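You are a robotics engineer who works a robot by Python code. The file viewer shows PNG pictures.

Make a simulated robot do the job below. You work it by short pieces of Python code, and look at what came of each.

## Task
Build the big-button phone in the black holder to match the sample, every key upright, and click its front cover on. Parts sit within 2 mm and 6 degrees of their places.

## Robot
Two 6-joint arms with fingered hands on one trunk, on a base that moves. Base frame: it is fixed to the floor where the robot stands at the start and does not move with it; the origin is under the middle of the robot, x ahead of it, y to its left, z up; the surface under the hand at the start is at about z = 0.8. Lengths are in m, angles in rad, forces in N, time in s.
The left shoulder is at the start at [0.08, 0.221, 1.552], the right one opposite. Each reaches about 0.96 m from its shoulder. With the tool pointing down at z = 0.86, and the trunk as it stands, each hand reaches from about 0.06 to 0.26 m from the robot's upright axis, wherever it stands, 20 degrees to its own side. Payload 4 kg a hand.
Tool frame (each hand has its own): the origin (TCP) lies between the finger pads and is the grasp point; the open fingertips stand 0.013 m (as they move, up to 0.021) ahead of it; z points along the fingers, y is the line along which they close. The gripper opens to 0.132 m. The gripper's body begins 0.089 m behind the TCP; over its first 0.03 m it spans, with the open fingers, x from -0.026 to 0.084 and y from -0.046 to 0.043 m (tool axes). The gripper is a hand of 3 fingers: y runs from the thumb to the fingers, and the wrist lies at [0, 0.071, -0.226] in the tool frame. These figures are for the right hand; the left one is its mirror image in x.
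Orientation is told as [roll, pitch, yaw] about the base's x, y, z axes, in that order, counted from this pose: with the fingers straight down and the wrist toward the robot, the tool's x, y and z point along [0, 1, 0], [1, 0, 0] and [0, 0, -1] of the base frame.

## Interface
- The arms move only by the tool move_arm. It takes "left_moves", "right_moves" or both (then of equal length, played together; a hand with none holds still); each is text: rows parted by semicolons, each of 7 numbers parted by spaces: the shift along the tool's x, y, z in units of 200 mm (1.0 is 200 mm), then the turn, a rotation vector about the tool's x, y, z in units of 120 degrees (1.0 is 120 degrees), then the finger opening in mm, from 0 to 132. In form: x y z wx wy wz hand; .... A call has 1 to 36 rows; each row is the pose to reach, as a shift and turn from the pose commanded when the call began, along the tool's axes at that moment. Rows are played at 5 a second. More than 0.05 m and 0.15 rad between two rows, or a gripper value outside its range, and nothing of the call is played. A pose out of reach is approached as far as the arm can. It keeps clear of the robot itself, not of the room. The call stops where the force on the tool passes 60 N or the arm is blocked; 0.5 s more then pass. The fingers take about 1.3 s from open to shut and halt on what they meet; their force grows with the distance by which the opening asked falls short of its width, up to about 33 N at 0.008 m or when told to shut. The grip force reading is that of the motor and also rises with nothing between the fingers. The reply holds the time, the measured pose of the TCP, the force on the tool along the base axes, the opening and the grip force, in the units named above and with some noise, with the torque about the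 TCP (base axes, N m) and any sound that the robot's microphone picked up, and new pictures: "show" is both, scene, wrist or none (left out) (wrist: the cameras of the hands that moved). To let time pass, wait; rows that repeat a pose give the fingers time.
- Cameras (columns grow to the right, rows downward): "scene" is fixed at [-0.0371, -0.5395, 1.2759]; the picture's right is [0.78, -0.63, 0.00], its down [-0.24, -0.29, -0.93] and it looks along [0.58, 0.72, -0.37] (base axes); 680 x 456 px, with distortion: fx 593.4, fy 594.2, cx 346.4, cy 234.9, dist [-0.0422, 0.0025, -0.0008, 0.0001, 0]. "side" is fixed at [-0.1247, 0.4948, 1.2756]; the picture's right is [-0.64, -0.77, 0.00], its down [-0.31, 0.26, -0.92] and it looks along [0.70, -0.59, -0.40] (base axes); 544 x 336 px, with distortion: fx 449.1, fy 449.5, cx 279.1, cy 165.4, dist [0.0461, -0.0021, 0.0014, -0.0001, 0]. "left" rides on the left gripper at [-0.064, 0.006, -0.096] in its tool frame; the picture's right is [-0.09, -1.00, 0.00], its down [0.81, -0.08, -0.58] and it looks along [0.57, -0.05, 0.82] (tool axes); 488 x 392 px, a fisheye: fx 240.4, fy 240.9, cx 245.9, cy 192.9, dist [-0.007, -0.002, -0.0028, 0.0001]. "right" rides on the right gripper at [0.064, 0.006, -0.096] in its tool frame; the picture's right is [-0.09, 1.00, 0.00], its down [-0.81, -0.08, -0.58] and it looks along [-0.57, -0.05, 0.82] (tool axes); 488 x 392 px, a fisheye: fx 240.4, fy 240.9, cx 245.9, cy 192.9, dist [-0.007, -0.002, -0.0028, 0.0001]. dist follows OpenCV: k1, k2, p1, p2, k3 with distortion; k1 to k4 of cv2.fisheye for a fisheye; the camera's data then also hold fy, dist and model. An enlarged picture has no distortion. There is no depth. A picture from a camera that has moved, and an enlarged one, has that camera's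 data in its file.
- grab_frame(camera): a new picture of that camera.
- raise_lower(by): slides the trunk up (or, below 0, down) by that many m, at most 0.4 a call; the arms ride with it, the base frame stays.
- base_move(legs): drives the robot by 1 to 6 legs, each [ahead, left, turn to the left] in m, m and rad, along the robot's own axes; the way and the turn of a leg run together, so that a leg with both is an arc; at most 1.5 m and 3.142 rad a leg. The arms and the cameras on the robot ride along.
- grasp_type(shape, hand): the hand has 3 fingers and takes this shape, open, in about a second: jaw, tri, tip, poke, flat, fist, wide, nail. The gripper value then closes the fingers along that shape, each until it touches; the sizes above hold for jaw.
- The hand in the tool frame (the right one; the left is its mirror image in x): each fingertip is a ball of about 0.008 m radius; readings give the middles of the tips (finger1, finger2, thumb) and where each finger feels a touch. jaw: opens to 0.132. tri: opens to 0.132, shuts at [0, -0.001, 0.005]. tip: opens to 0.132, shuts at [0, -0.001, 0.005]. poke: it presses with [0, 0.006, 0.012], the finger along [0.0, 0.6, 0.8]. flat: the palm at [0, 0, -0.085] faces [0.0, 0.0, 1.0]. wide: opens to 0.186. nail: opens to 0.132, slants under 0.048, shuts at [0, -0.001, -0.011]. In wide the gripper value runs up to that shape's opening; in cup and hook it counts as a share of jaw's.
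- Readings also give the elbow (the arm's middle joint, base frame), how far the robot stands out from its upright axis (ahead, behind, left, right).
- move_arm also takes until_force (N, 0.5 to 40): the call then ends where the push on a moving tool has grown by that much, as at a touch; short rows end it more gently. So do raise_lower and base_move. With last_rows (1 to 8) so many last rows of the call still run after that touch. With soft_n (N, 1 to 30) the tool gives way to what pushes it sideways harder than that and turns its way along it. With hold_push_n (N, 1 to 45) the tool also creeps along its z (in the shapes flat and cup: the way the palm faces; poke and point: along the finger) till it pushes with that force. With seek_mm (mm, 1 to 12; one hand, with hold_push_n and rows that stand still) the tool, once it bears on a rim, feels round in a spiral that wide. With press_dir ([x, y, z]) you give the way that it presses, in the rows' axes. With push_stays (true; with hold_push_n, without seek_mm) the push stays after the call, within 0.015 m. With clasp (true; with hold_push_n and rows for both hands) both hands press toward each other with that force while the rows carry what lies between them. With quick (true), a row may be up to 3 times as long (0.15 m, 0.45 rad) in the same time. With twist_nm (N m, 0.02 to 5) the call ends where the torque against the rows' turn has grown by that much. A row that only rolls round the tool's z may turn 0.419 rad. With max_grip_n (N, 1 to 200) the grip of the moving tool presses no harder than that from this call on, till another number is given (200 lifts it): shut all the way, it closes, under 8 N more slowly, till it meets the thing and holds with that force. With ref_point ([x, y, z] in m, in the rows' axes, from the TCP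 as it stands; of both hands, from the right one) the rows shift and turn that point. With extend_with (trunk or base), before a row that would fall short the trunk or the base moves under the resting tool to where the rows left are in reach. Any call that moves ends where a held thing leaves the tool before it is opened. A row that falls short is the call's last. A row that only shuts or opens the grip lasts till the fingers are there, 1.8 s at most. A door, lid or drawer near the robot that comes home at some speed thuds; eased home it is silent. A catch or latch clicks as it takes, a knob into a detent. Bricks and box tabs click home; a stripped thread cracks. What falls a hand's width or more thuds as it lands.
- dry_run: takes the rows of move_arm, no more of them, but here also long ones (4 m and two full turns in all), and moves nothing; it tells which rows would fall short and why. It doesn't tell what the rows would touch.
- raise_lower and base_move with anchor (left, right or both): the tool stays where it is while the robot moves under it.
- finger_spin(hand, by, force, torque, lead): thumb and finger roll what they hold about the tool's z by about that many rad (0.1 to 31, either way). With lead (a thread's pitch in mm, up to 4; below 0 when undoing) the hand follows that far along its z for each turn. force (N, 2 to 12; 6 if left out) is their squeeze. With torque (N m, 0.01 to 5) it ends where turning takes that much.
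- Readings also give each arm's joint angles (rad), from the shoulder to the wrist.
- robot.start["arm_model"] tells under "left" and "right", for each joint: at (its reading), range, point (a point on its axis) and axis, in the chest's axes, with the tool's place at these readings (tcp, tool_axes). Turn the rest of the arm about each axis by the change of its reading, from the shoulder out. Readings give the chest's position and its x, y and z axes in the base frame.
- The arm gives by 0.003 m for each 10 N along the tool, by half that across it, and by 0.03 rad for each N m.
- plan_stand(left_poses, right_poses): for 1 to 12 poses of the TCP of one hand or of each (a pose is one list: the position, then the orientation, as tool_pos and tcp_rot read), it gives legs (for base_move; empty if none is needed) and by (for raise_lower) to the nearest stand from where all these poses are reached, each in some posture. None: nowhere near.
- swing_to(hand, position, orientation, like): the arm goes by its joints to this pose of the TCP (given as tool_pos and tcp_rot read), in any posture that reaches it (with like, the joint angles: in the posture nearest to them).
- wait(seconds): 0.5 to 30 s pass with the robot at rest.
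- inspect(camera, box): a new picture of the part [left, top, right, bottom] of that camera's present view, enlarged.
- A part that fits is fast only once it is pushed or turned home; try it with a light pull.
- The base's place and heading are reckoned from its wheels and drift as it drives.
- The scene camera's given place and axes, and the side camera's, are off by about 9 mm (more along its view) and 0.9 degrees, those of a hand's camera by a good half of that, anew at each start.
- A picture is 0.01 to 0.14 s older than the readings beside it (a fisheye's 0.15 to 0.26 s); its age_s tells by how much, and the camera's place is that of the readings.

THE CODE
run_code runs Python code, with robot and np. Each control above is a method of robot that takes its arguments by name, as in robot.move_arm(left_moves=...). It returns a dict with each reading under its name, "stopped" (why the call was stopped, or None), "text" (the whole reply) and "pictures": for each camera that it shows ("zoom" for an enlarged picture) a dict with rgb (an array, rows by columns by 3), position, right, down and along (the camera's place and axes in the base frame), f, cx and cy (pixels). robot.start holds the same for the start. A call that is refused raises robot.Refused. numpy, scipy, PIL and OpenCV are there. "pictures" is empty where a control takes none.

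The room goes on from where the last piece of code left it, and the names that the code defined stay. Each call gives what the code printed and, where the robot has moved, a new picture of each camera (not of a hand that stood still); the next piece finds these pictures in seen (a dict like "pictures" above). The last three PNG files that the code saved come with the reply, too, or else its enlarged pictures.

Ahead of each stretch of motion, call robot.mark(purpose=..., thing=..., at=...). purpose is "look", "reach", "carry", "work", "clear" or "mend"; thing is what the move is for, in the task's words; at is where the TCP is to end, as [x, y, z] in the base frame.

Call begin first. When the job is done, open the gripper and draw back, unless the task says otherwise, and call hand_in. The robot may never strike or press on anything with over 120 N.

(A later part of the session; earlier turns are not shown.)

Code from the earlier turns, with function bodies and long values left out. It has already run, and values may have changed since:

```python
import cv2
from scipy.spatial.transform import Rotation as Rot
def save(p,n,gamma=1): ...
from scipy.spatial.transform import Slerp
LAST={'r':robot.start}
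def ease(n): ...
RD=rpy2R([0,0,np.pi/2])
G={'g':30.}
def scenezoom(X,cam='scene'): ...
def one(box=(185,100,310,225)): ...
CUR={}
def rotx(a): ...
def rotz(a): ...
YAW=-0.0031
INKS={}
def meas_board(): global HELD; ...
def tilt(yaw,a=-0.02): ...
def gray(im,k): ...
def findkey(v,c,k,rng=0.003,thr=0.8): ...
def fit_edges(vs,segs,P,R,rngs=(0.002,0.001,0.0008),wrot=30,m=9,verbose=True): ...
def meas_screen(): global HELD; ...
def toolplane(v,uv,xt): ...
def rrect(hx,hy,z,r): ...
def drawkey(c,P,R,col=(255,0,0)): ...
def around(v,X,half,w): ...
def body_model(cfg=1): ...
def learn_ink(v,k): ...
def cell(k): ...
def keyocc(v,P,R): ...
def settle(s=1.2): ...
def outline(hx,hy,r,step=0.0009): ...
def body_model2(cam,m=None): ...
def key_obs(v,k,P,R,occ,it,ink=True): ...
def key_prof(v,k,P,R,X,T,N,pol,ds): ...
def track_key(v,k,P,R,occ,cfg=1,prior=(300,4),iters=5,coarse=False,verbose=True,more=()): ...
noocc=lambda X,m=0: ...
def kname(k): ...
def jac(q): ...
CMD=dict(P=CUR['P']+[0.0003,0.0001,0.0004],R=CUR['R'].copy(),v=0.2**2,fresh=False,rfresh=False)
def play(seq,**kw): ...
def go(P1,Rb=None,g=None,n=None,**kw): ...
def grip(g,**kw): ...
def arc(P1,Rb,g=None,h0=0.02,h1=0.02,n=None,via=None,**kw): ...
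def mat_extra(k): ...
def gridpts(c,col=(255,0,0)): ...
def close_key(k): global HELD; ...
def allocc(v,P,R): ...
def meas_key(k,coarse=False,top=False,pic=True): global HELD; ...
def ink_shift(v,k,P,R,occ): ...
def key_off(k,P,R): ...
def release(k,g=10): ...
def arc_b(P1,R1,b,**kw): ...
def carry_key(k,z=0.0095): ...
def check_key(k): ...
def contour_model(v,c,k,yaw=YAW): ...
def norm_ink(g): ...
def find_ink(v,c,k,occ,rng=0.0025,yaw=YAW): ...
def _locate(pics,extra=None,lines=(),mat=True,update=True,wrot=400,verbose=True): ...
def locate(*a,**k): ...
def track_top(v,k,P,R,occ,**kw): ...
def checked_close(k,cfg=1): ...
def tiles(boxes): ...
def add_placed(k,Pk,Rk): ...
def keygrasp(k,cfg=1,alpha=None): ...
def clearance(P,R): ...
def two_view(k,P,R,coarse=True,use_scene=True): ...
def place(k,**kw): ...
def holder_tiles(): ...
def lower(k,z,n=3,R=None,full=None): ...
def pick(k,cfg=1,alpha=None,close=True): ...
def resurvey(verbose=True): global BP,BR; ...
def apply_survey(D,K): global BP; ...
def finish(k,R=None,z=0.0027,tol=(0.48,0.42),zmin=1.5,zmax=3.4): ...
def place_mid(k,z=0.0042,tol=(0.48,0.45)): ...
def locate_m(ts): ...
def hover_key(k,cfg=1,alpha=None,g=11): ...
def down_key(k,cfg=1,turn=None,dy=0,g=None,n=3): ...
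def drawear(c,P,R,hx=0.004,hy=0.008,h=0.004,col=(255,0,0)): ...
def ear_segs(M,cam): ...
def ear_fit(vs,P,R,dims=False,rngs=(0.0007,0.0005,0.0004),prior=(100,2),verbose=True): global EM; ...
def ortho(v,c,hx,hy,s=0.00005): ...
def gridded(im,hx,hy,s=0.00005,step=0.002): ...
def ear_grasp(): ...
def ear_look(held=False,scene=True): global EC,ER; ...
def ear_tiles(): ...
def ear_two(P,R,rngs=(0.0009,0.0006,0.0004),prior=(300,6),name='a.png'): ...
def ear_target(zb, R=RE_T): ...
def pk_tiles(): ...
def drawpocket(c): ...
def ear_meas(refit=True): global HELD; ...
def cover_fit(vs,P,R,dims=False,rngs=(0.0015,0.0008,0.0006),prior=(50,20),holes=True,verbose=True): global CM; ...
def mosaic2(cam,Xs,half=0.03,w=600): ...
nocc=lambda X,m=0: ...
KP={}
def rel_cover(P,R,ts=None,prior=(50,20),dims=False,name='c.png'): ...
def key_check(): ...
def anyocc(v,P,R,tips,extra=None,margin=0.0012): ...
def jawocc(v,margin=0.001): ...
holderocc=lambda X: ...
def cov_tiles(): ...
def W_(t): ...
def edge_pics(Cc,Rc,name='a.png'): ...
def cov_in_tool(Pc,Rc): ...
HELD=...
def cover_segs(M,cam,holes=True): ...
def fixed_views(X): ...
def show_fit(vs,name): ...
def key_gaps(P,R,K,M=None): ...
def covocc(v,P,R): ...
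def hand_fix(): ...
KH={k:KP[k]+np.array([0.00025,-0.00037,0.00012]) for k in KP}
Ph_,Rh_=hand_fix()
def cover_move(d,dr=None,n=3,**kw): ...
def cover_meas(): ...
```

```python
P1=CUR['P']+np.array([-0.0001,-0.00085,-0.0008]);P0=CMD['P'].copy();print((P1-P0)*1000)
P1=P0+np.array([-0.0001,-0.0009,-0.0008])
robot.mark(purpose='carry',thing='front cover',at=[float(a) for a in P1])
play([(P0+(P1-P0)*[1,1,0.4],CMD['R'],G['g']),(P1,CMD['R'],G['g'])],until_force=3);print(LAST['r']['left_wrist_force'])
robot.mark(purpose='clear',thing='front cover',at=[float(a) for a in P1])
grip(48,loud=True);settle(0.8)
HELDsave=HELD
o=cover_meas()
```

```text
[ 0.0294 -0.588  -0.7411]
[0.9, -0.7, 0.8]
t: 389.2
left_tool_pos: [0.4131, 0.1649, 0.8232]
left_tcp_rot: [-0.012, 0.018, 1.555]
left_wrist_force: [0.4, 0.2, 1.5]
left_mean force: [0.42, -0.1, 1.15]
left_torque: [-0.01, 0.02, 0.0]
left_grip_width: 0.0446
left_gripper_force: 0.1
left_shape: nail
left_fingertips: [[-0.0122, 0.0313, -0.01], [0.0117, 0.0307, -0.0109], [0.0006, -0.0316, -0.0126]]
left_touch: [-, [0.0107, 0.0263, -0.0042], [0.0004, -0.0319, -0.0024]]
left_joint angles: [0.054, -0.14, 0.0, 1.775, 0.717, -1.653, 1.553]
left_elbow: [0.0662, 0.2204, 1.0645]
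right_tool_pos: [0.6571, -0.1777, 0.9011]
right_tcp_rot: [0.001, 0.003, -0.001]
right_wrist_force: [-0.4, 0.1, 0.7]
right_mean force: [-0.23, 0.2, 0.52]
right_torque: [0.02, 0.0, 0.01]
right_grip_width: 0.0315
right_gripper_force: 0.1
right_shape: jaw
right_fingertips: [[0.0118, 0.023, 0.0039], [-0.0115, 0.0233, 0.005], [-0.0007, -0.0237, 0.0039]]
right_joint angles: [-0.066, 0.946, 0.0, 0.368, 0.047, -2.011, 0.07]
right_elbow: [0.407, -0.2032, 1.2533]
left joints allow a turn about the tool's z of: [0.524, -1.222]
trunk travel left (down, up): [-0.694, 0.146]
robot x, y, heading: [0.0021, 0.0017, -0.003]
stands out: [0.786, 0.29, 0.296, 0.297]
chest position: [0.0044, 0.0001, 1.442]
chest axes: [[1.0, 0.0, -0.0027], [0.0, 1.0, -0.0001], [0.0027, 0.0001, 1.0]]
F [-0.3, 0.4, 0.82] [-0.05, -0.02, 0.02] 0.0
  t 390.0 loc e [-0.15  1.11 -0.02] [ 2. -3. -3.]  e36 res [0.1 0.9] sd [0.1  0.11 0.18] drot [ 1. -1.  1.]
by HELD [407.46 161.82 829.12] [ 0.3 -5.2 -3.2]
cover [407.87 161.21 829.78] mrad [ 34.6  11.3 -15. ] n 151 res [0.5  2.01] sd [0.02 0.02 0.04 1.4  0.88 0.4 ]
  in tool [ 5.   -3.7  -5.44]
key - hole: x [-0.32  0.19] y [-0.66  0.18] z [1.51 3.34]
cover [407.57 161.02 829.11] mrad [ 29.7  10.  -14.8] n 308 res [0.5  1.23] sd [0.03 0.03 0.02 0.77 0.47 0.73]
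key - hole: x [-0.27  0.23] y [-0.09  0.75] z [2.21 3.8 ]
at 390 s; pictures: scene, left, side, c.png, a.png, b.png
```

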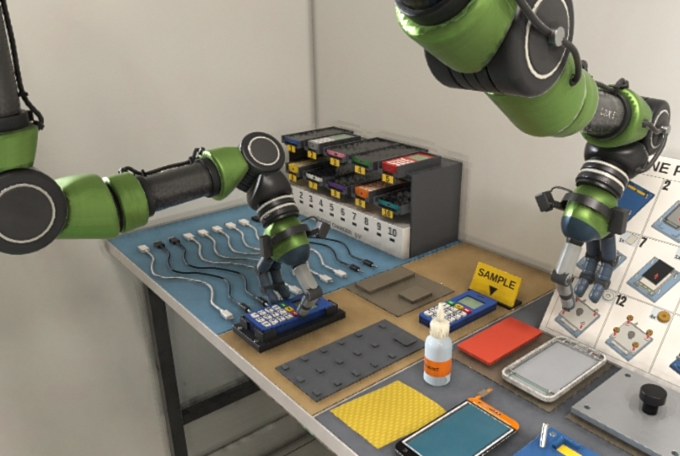

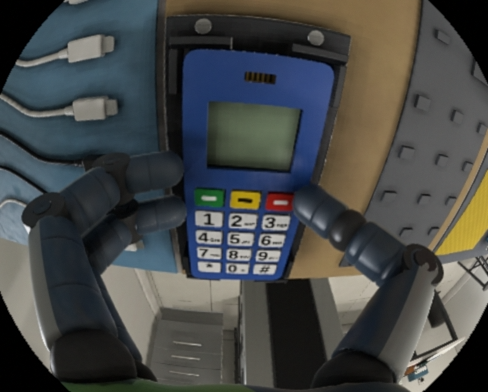

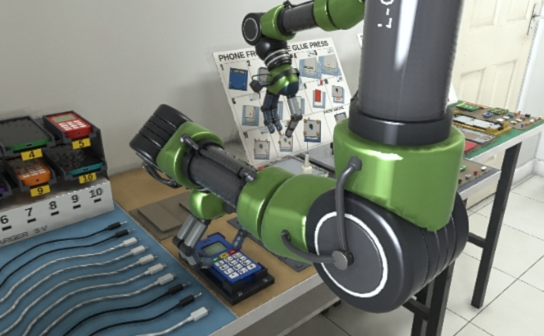

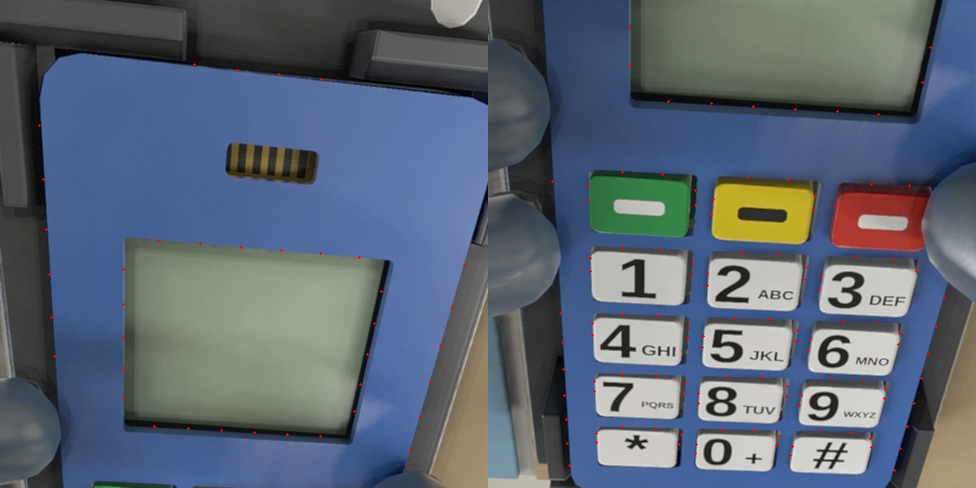

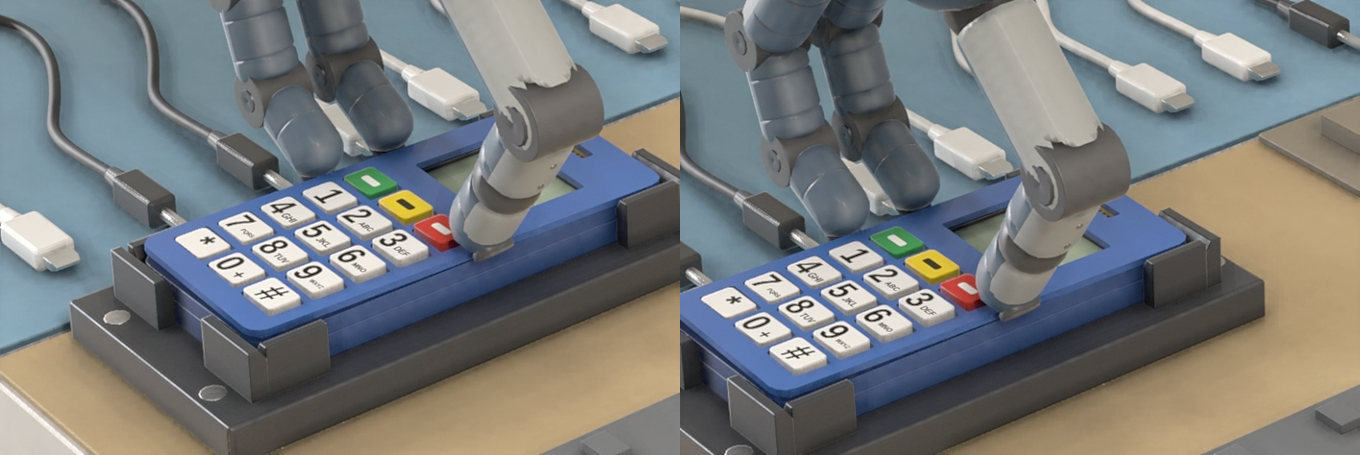

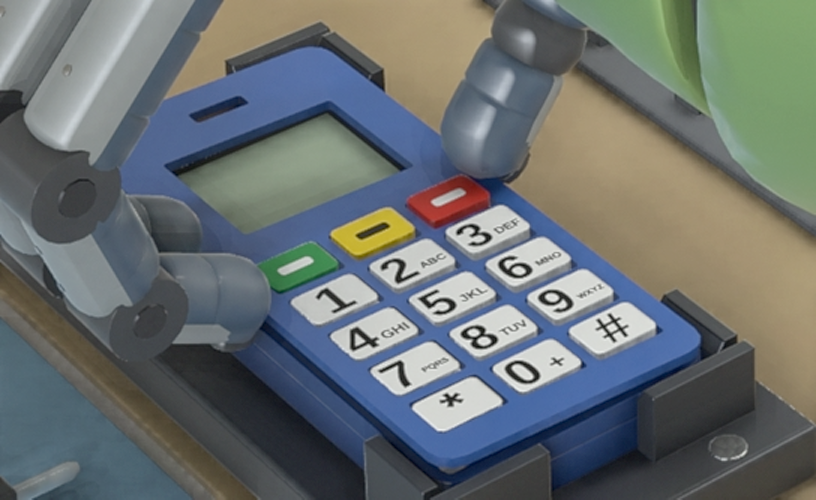

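```python
SC=np.array([0.4077,0.1609,0.8278])
Rp=rotz(YAW)@rotx(np.radians(-1.1))@RD
Pp=SC+[0.0245,0.0008,0.0025]
robot.mark(purpose='reach',thing='front cover',at=[float(a) for a in Pp])
arc(Pp,Rp,g=30,h0=0.009,h1=0.003,n=6);settle()
r=LAST['r'];print(r['left_fingertips'],r['left_mean force'],r.get('left_touch'))
def cover_fixed(P,R):
    FV=fixed_views(P);vo=[(v,jawocc(v,0.002)) for v in FV]
    Pf,Rf=cover_fit(vo,P,R,rngs=(0.0014,0.0008,0.0008),prior=(50,10));print('corners z',np.round((Pf+np.array([[sx*0.06,sy*0.025,0] for sx in(1,-1) for sy in(1,-1)])@Rf.T)[:,2]*1000,2))
    save(np.hstack([FV[0]['rgb'],FV[1]['rgb']]),'a.png',0.7);save(cv2.resize(FV[2]['rgb'],None,fx=1.5,fy=1.5,interpolation=cv2.INTER_CUBIC),'b.png',0.7);return Pf,Rf
Pf,Rf=cover_fixed(np.array([0.4075,0.1612,0.8285]),rotz(-0.008)@rotx(0.015))
```

```text
[[-0.0125, 0.0228, -0.0115], [0.0117, 0.0224, -0.0109], [0.0002, -0.0242, -0.0127]] [0.05, 0.13, 0.08] None
cover [407.54 161.12 828.79] mrad [  2.2  -2.5 -13.9] n 306 res [0.42 1.53] sd [0.03 0.03 0.02 0.72 0.49 0.72]
corners z [829.   828.89 828.7  828.59]
at 393 s; pictures: scene, left, side, a.png, b.png
```

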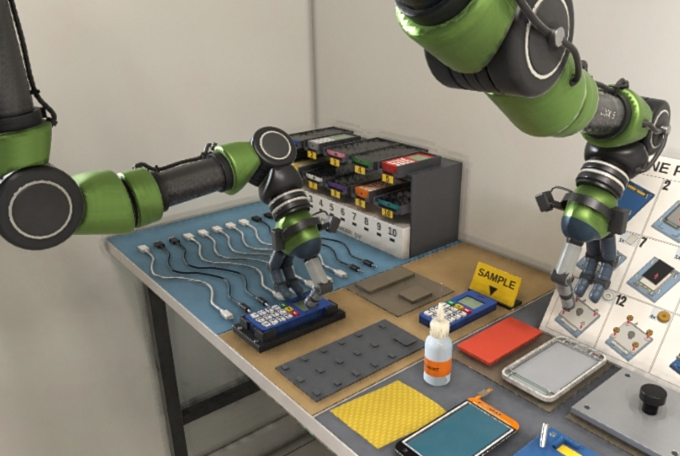

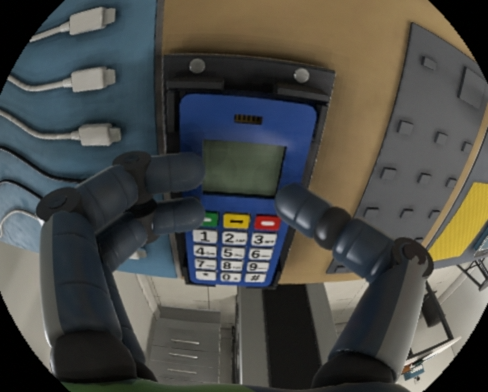

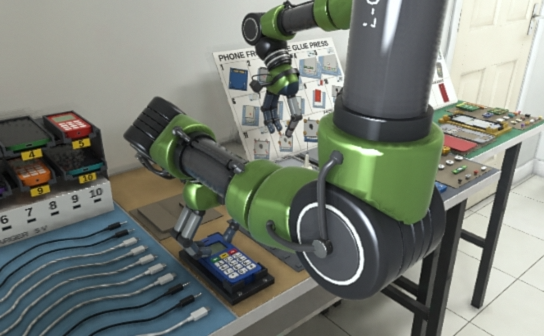

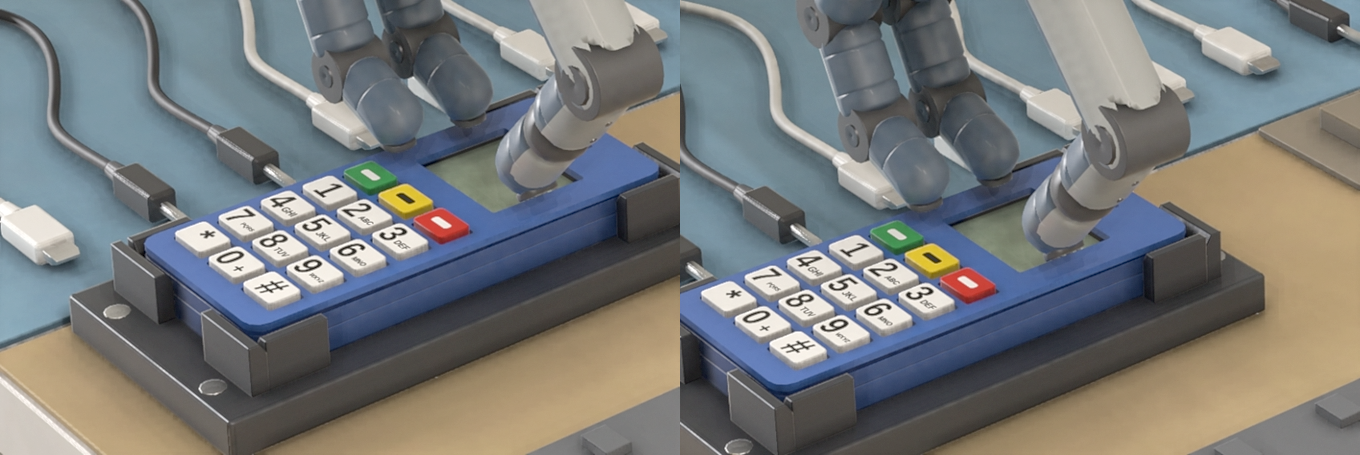

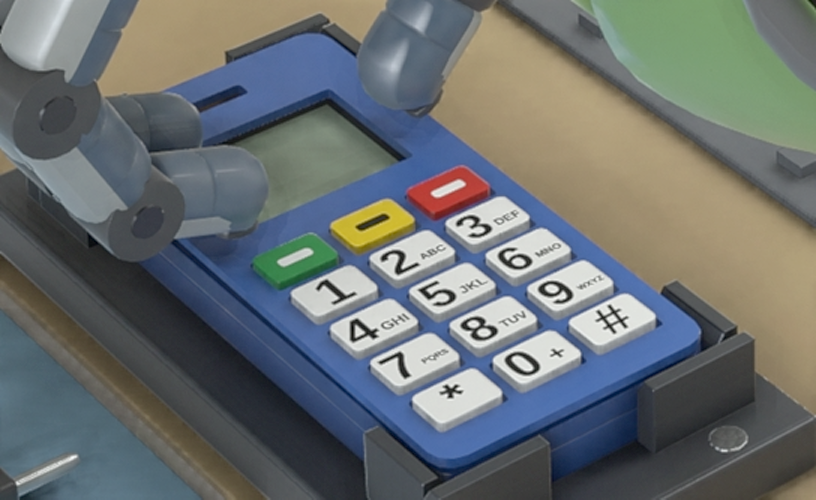

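```python
P0=CMD['P'].copy();PRESS0=P0.copy()
robot.mark(purpose='work',thing='front cover',at=[float(a) for a in P0-[0,0,0.005]])
zs=[0.0015,0.003,0.0042]+list(0.0042+0.0011*np.arange(1,13))
r=play([(P0-[0,0,z],CMD['R'],30) for z in zs],until_force=15,loud=True)
settle(0.6);r=LAST['r'];print('F',r['left_mean force'],r['left_torque'],r['left_fingertips'],r.get('left_touch'));print([l for l in r['text'].split('\n') if 'sound' in l or 'click' in l])
Pf,Rf=cover_fixed(Pf-[0,0,0.0005],Rf)
```

```text
t: 395.9
left_tool_pos: [0.4329, 0.1613, 0.8251]
left_tcp_rot: [-0.006, 0.032, 1.561]
left_wrist_force: [-1.3, -1.1, 3.5]
left_torque: [-0.08, -0.01, 0.01]
left_grip_width: 0.0283
left_gripper_force: 0.0
left_shape: nail
left_fingertips: [[-0.0115, 0.0233, -0.0097], [0.0111, 0.023, -0.0106], [0.0007, -0.0246, -0.0108]]
left_touch: [-, -, [0.0016, -0.0229, -0.0012]]
left_joint angles: [0.051, -0.086, 0.0, 1.721, 0.733, -1.653, 1.564]
left_elbow: [0.0893, 0.2193, 1.0651]
right_tool_pos: [0.6572, -0.1778, 0.9012]
right_tcp_rot: [0.001, 0.003, -0.001]
right_wrist_force: [-0.1, 0.5, 0.4]
right_torque: [-0.02, 0.03, 0.01]
right_grip_width: 0.0315
right_gripper_force: 0.1
right_shape: jaw
right_fingertips: [[0.0118, 0.023, 0.0039], [-0.0115, 0.0233, 0.005], [-0.0007, -0.0237, 0.0039]]
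right_joint angles: [-0.066, 0.946, 0.0, 0.367, 0.047, -2.011, 0.07]
right_elbow: [0.4064, -0.2, 1.2537]
left joints allow a turn about the tool's z of: [0.524, -1.222]
trunk travel left (down, up): [-0.694, 0.146]
robot x, y, heading: [0.0021, 0.0017, -0.003]
stands out: [0.786, 0.29, 0.296, 0.297]
chest position: [0.0043, -0.0001, 1.4418]
chest axes: [[1.0, 0.0, -0.0026], [0.0, 1.0, 0.0], [0.0026, 0.0, 1.0]]
heard: snap
stopped in row 12 (left hand): the force on the tool changed by as much as was asked; the commanded pose now lies on the row's line, as far along as the tool got
F [-0.19, -0.04, 3.29] [-0.05, 0.03, -0.01] [[-0.0118, 0.0234, -0.0104], [0.0111, 0.023, -0.0106], [0.0007, -0.0246, -0.0108]] [None, [0.0149, 0.0188, -0.0019], [0.0034, -0.0228, -0.0017]]
[]
cover [407.95 161.43 827.51] mrad [  2.4   0.4 -13.1] n 234 res [0.37 1.2 ] sd [0.03 0.02 0.02 0.87 0.48 0.73]
corners z [827.54 827.42 827.59 827.47]
at 396 s; pictures: scene, left, side, a.png, b.png
```

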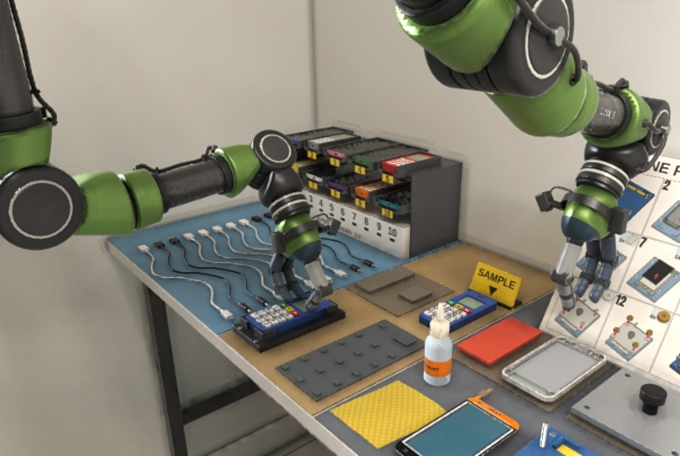

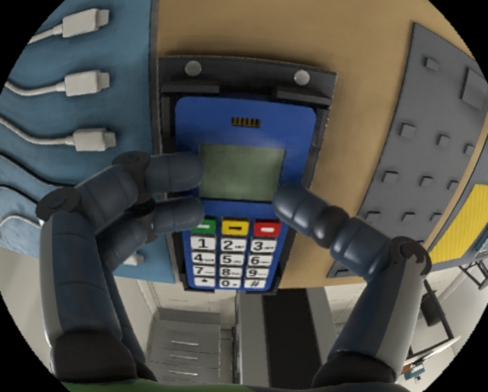

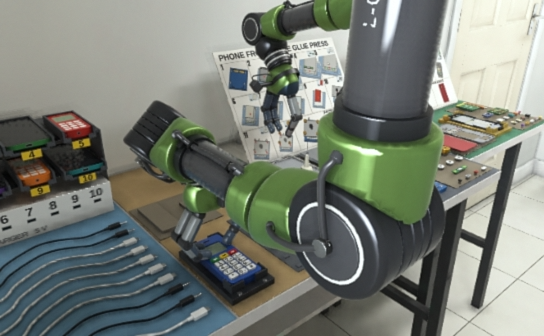

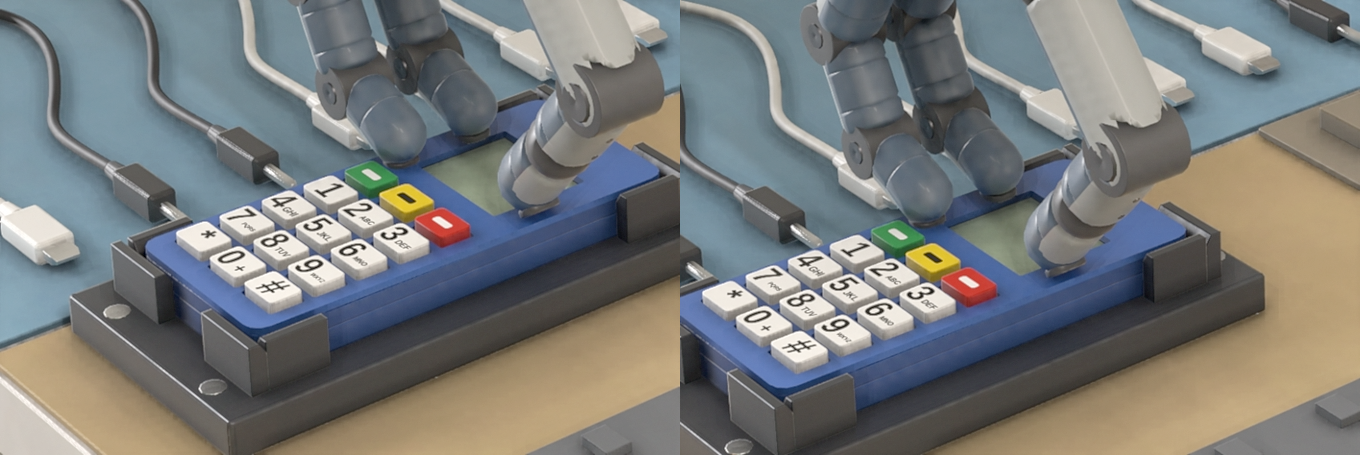

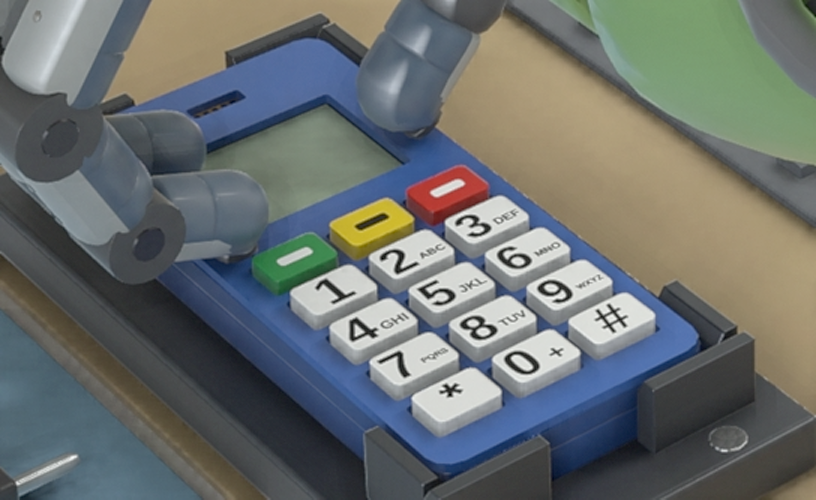

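```python
def phone_fix():
    ts=[one((180,175,300,295)),one((190,95,310,215)),one((365,0,488,123)),one((330,110,470,250))]
    def ex(v,P,R):
        c=np.array([0.4077,0.1609,0.8277])
        def f(X,m=0):
            if X[2]>0.829 or X[2]<0.82: return False
            for z in (0,-0.002):
                o=v['position']-c-[0,0,z];d=X-v['position'];q=o-d*o[2]/d[2]
                if not(abs(q[0]-0.03)<0.0143 and abs(q[1])<0.0183): return True
            return False
        return f
    return locate(ts,ex,lines=('scr','mat'))
phone_fix()
Rg=rotz(-0.010)@rotx(np.radians(-1.2))@RD;CTOP=np.array([0.4079,0.1610,0.8279])
Pg=CTOP-Rg@np.array([0.011,-0.0028,-0.0046]);print(Pg,CMD['P'])
CMD['P']=CUR['P']-[0,0,0.001]
robot.mark(purpose='reach',thing='front cover',at=[float(a) for a in Pg])
arc(Pg+[0,0,0.0055],Rg,g=48,h0=0.007,h1=0.001,n=6);settle()
phone_fix();print('cover top in tool',np.round(CUR['R'].T@(CTOP-CUR['P'])*1000,2),LAST['r']['left_mean force'])
Pf,Rf=cover_fixed(Pf,Rf)
```

```text
t 396.5 loc e [-1.67 -0.84 -2.4 ] [-0. -5.  4.] #,*,0,1,2,3,4,5,6,7,8,9,R,Y e27 res [0.22 1.46] sd [0.1  0.04 0.09] drot [-1. -0.  2.]
[0.4189 0.1636 0.8232] [0.4319 0.1609 0.8249]
  t 399.1 loc e [-0.38  0.68 -0.9 ] [8. 4. 9.] #,*,0,1,2,3,4,5,6,7,8,9,G,R,Y e23 res [0.34 1.78] sd [0.07 0.03 0.08] drot [-6. -4.  6.]
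cover top in tool [10.64 -3.29  0.03] [0.08, -0.11, -0.11]
cover [407.83 161.29 827.54] mrad [  1.   -0.5 -14.4] n 248 res [0.49 1.2 ] sd [0.03 0.03 0.02 0.93 0.46 0.73]
corners z [827.59 827.54 827.54 827.49]
at 399 s; pictures: scene, left, side, a.png, b.png
```

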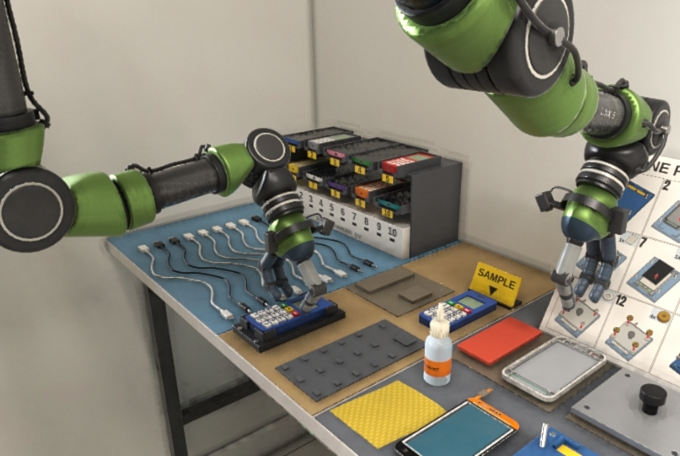

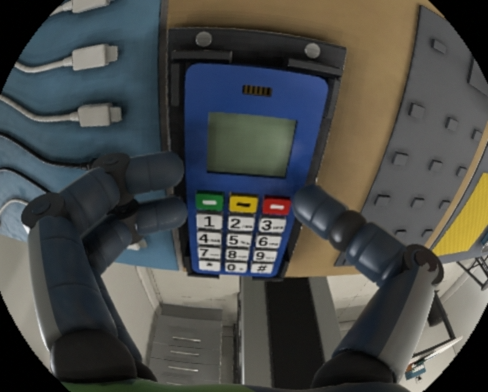

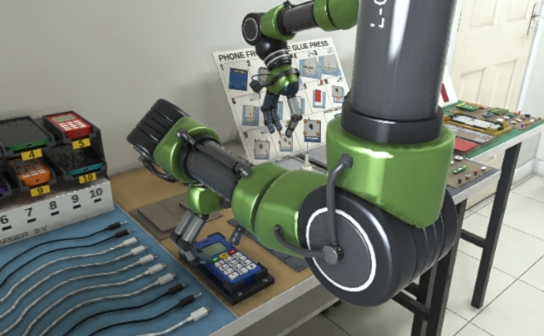

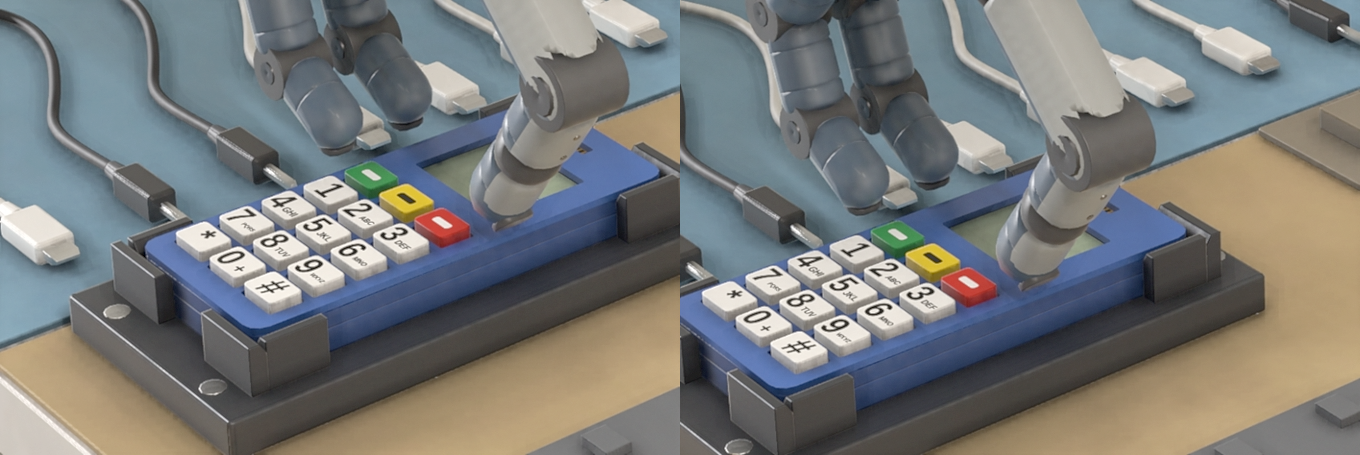

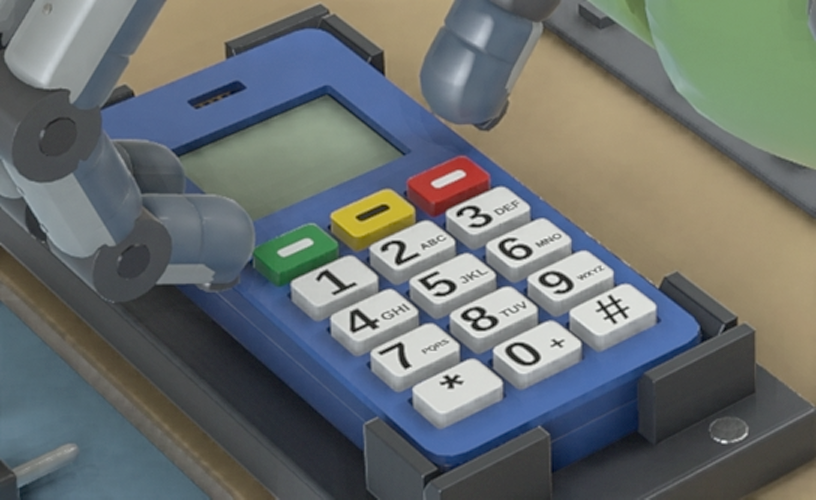

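```python
K2=key_check()
for k in K2: INKS['P'+k]=(K2[k]+np.array([0.00025,-0.00037,0.00012]),None,k)
phone_fix();print('cover top in tool',np.round(CUR['R'].T@(CTOP-CUR['P'])*1000,2))
CMD['P']=CMD['P']+0.5*(CUR['P']-CMD['P'])
Pg=CTOP-CUR['R']@np.array([0.011,-0.0028,-0.0047]);P0=CMD['P'].copy();d=Pg-P0;print(d*1000)
robot.mark(purpose='reach',thing='front cover',at=[float(a) for a in Pg])
play([(P0+d*[min(1,2.5*s),min(1,2.5*s),s],CMD['R'],48) for s in [0.25,0.65,1]],until_force=2.5);settle()
phone_fix();r=LAST['r'];t=CUR['R'].T@(CTOP+np.array([[0.011,0.029,0],[0.011,-0.029,0]])-CUR['P']).T;print('edges in tool',np.round(t.T*1000,2).tolist(),r['left_mean force'],r.get('left_touch'))
edge_pics(CTOP+[0.005,0,0],rotz(YAW))
```

```text
G: [ 0.14 -0.63 -0.  ]  Y: [ 0.1  -0.52  0.02]  R: [ 0.05 -0.49  0.  ]
  1: [ 0.15 -0.19  0.01]  2: [ 0.03 -0.26 -0.  ]  3: [-0.02 -0.2   0.  ]
  4: [ 0.07 -0.48 -0.01]  5: [ 0.09 -0.33 -0.  ]  6: [ 0.08 -0.43  0.01]
  7: [-0.14 -0.38 -0.01]  8: [-0.15 -0.22  0.01]  9: [ 0.03 -0.05 -0.  ]
  *: [ 0.09 -0.36 -0.  ]  0: [-0.26 -0.16  0.01]  #: [ 0.08 -0.32 -0.  ]
  t 399.1 loc e [ 0.45 -0.13  0.17] [10.  3.  0.] #,*,0,1,2,3,4,5,6,7,8,9,G,R,Y e20 res [0.12 0.38] sd [0.05 0.02 0.05] drot [-2. -4. -0.]
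cover top in tool [11.26 -2.88  0.64]
[-0.0593 -0.189  -5.2474]
  t 401.4 loc e [-0.34 -0.36  0.12] [10.  3.  1.] #,*,0,1,2,3,4,5,6,7,8,9,G,R,Y e23 res [0.11 0.45] sd [0.05 0.02 0.05] drot [-0. -3.  0.]
edges in tool [[-0.12, 26.65, -4.89], [-0.54, -31.35, -4.36]] [-0.11, -0.2, 0.06] None
at 401 s; pictures: scene, left, side, a.png
```

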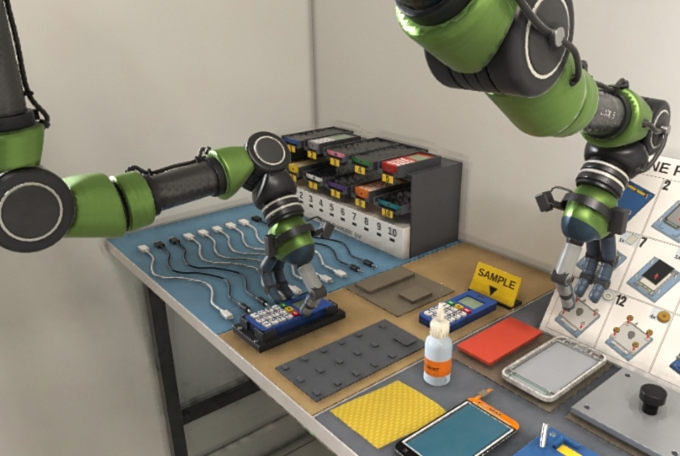

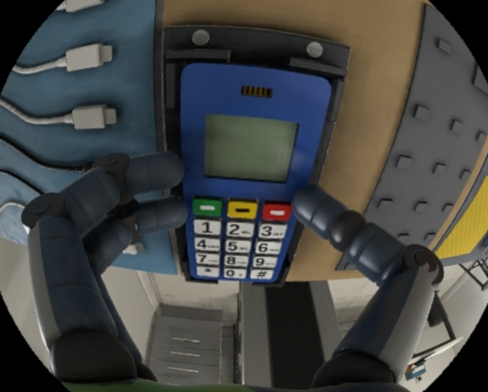

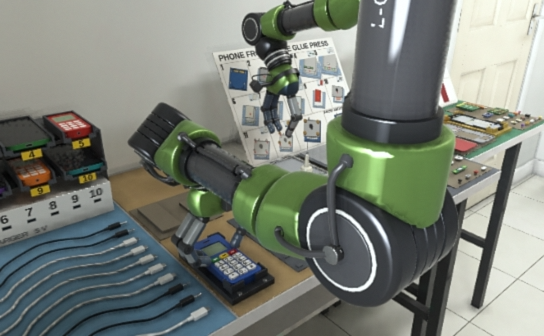

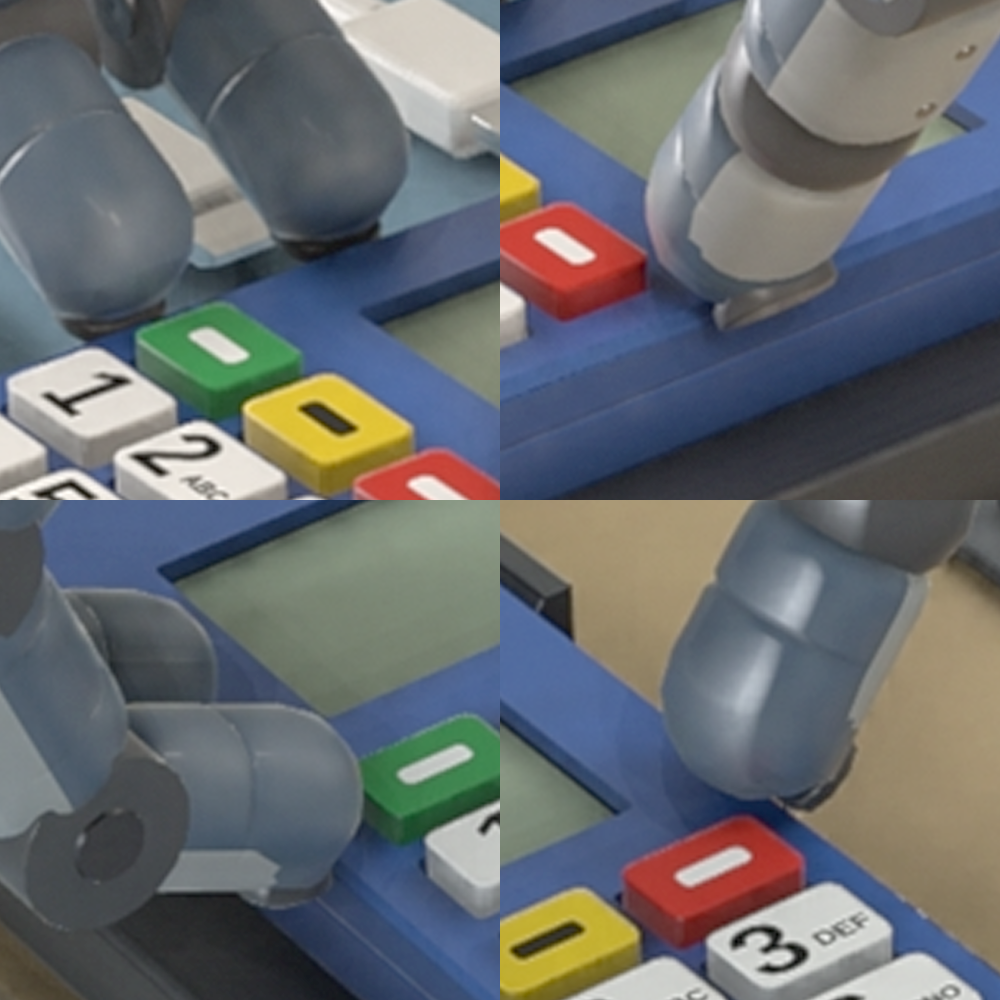

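```python
grip(39,max_grip_n=5);settle(0.5);r=LAST['r'];print('tips',r['left_fingertips'],'touch',r.get('left_touch'),'F',r['left_mean force'],r['left_gripper_force'],r['left_grip_width'])
t=r.get('left_touch');assert t and all(t) and r['left_grip_width']>0.043
F0=np.array(r['left_mean force'])
def shell_pic():
    return np.hstack([scenezoom(np.array([0.385,0.15,0.822]))['rgb'],scenezoom(np.array([0.435,0.15,0.822]))['rgb']])
SP0=shell_pic()
P0=CMD['P'].copy();PULL0=P0.copy();robot.mark(purpose='work',thing='front cover',at=[float(a) for a in P0+[0,0,0.0025]])
r=play([(P0+[0,0,z],CMD['R'],39) for z in (0.0005,0.0012,0.0019,0.0025)],until_force=3);settle(0.8);r=LAST['r']
print('touch',r.get('left_touch'),'F',r['left_mean force'],r['left_torque'],r['left_gripper_force'],r['left_grip_width'])
SP1=shell_pic();save(np.vstack([SP0,SP1]),'c.png',0.7)
Pq,Rq=cover_fixed(Pf+[0,0,0.001],Rf)
```

```text
tips [[-0.0119, 0.0309, -0.0101], [0.0121, 0.0312, -0.011], [0.0, -0.0318, -0.0109]] touch [[-0.0103, 0.0269, -0.0029], [0.0139, 0.0273, -0.0029], [-0.0014, -0.0308, -0.0017]] F [0.07, 0.57, 0.07] 5.1 0.0452
touch [[-0.0098, 0.0271, -0.0035], [0.0128, 0.0262, -0.0038], [-0.0012, -0.0305, -0.0017]] F [-0.58, -0.21, -0.2] [-0.02, -0.02, -0.01] 4.5 0.0451
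cover [408.15 161.49 828.87] mrad [  1.4  -4.6 -14.4] n 235 res [0.53 1.2 ] sd [0.03 0.03 0.02 1.03 0.54 0.77]
corners z [829.18 829.11 828.63 828.55]
at 404 s; pictures: scene, side, c.png, a.png, b.png
```

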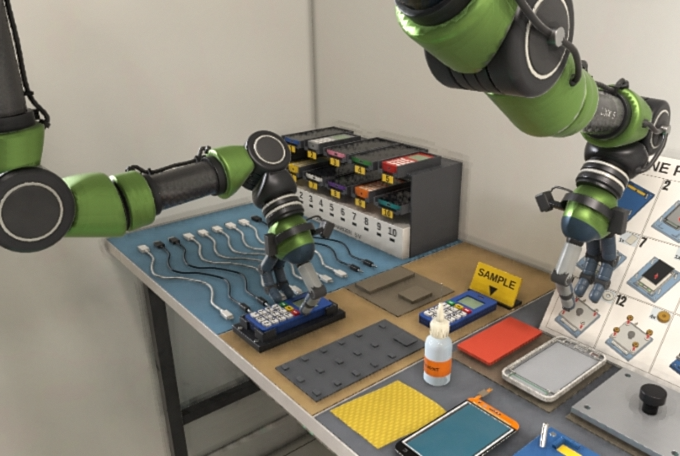

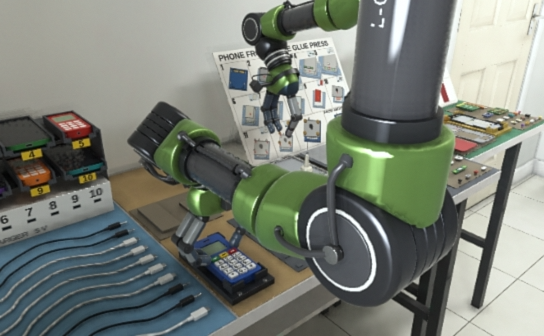

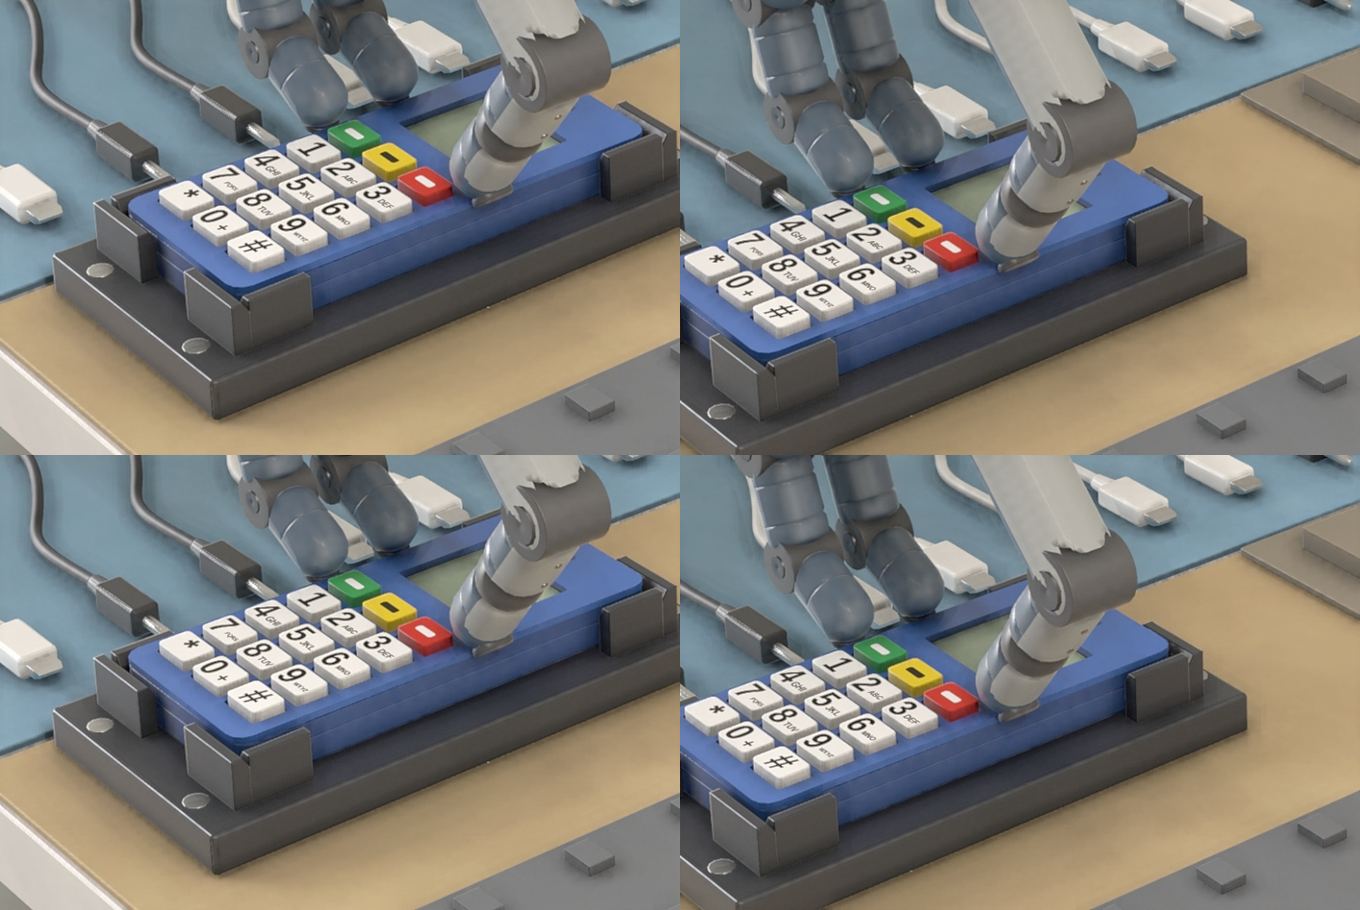

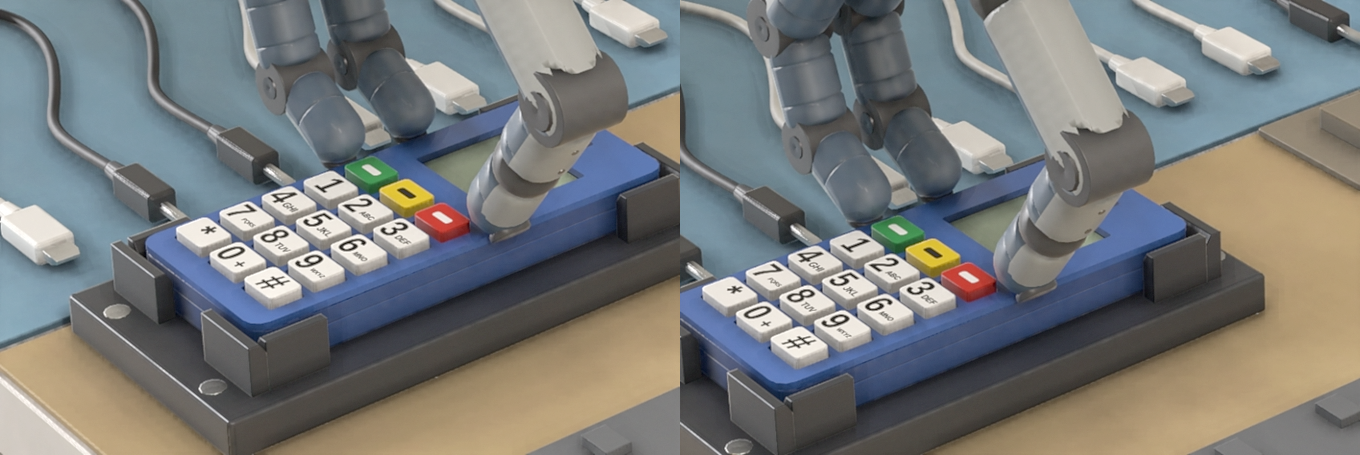

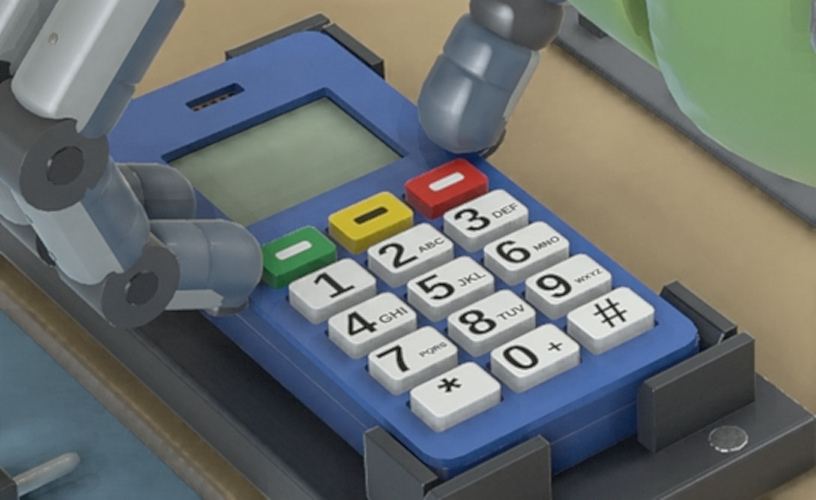

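```python
P0=CMD['P'].copy();P1=PULL0+[0,0,0.0003]
robot.mark(purpose='carry',thing='phone',at=[float(a) for a in P1])
play([(P0+(P1-P0)*s,CMD['R'],39) for s in (0.35,0.75,1)],until_force=2.5);print(LAST['r']['left_wrist_force'])
Pend=np.array([0.40,0.215,0.93])
robot.mark(purpose='clear',thing='phone',at=[float(a) for a in Pend])
grip(48);settle(0.5);r=LAST['r'];print(r['left_grip_width'],r.get('left_touch'),r['left_mean force'])
Pq,Rq=cover_fixed(Pf,Rf)
```

```text
[-0.5, -1.2, 0.0]
0.048 None [-0.15, 0.2, 0.21]
cover [408.11 161.41 827.56] mrad [  0.9  -1.  -12.9] n 238 res [0.57 1.26] sd [0.03 0.03 0.02 1.   0.52 0.77]
corners z [827.65 827.6  827.53 827.48]
at 406 s; pictures: scene, side, a.png, b.png
```

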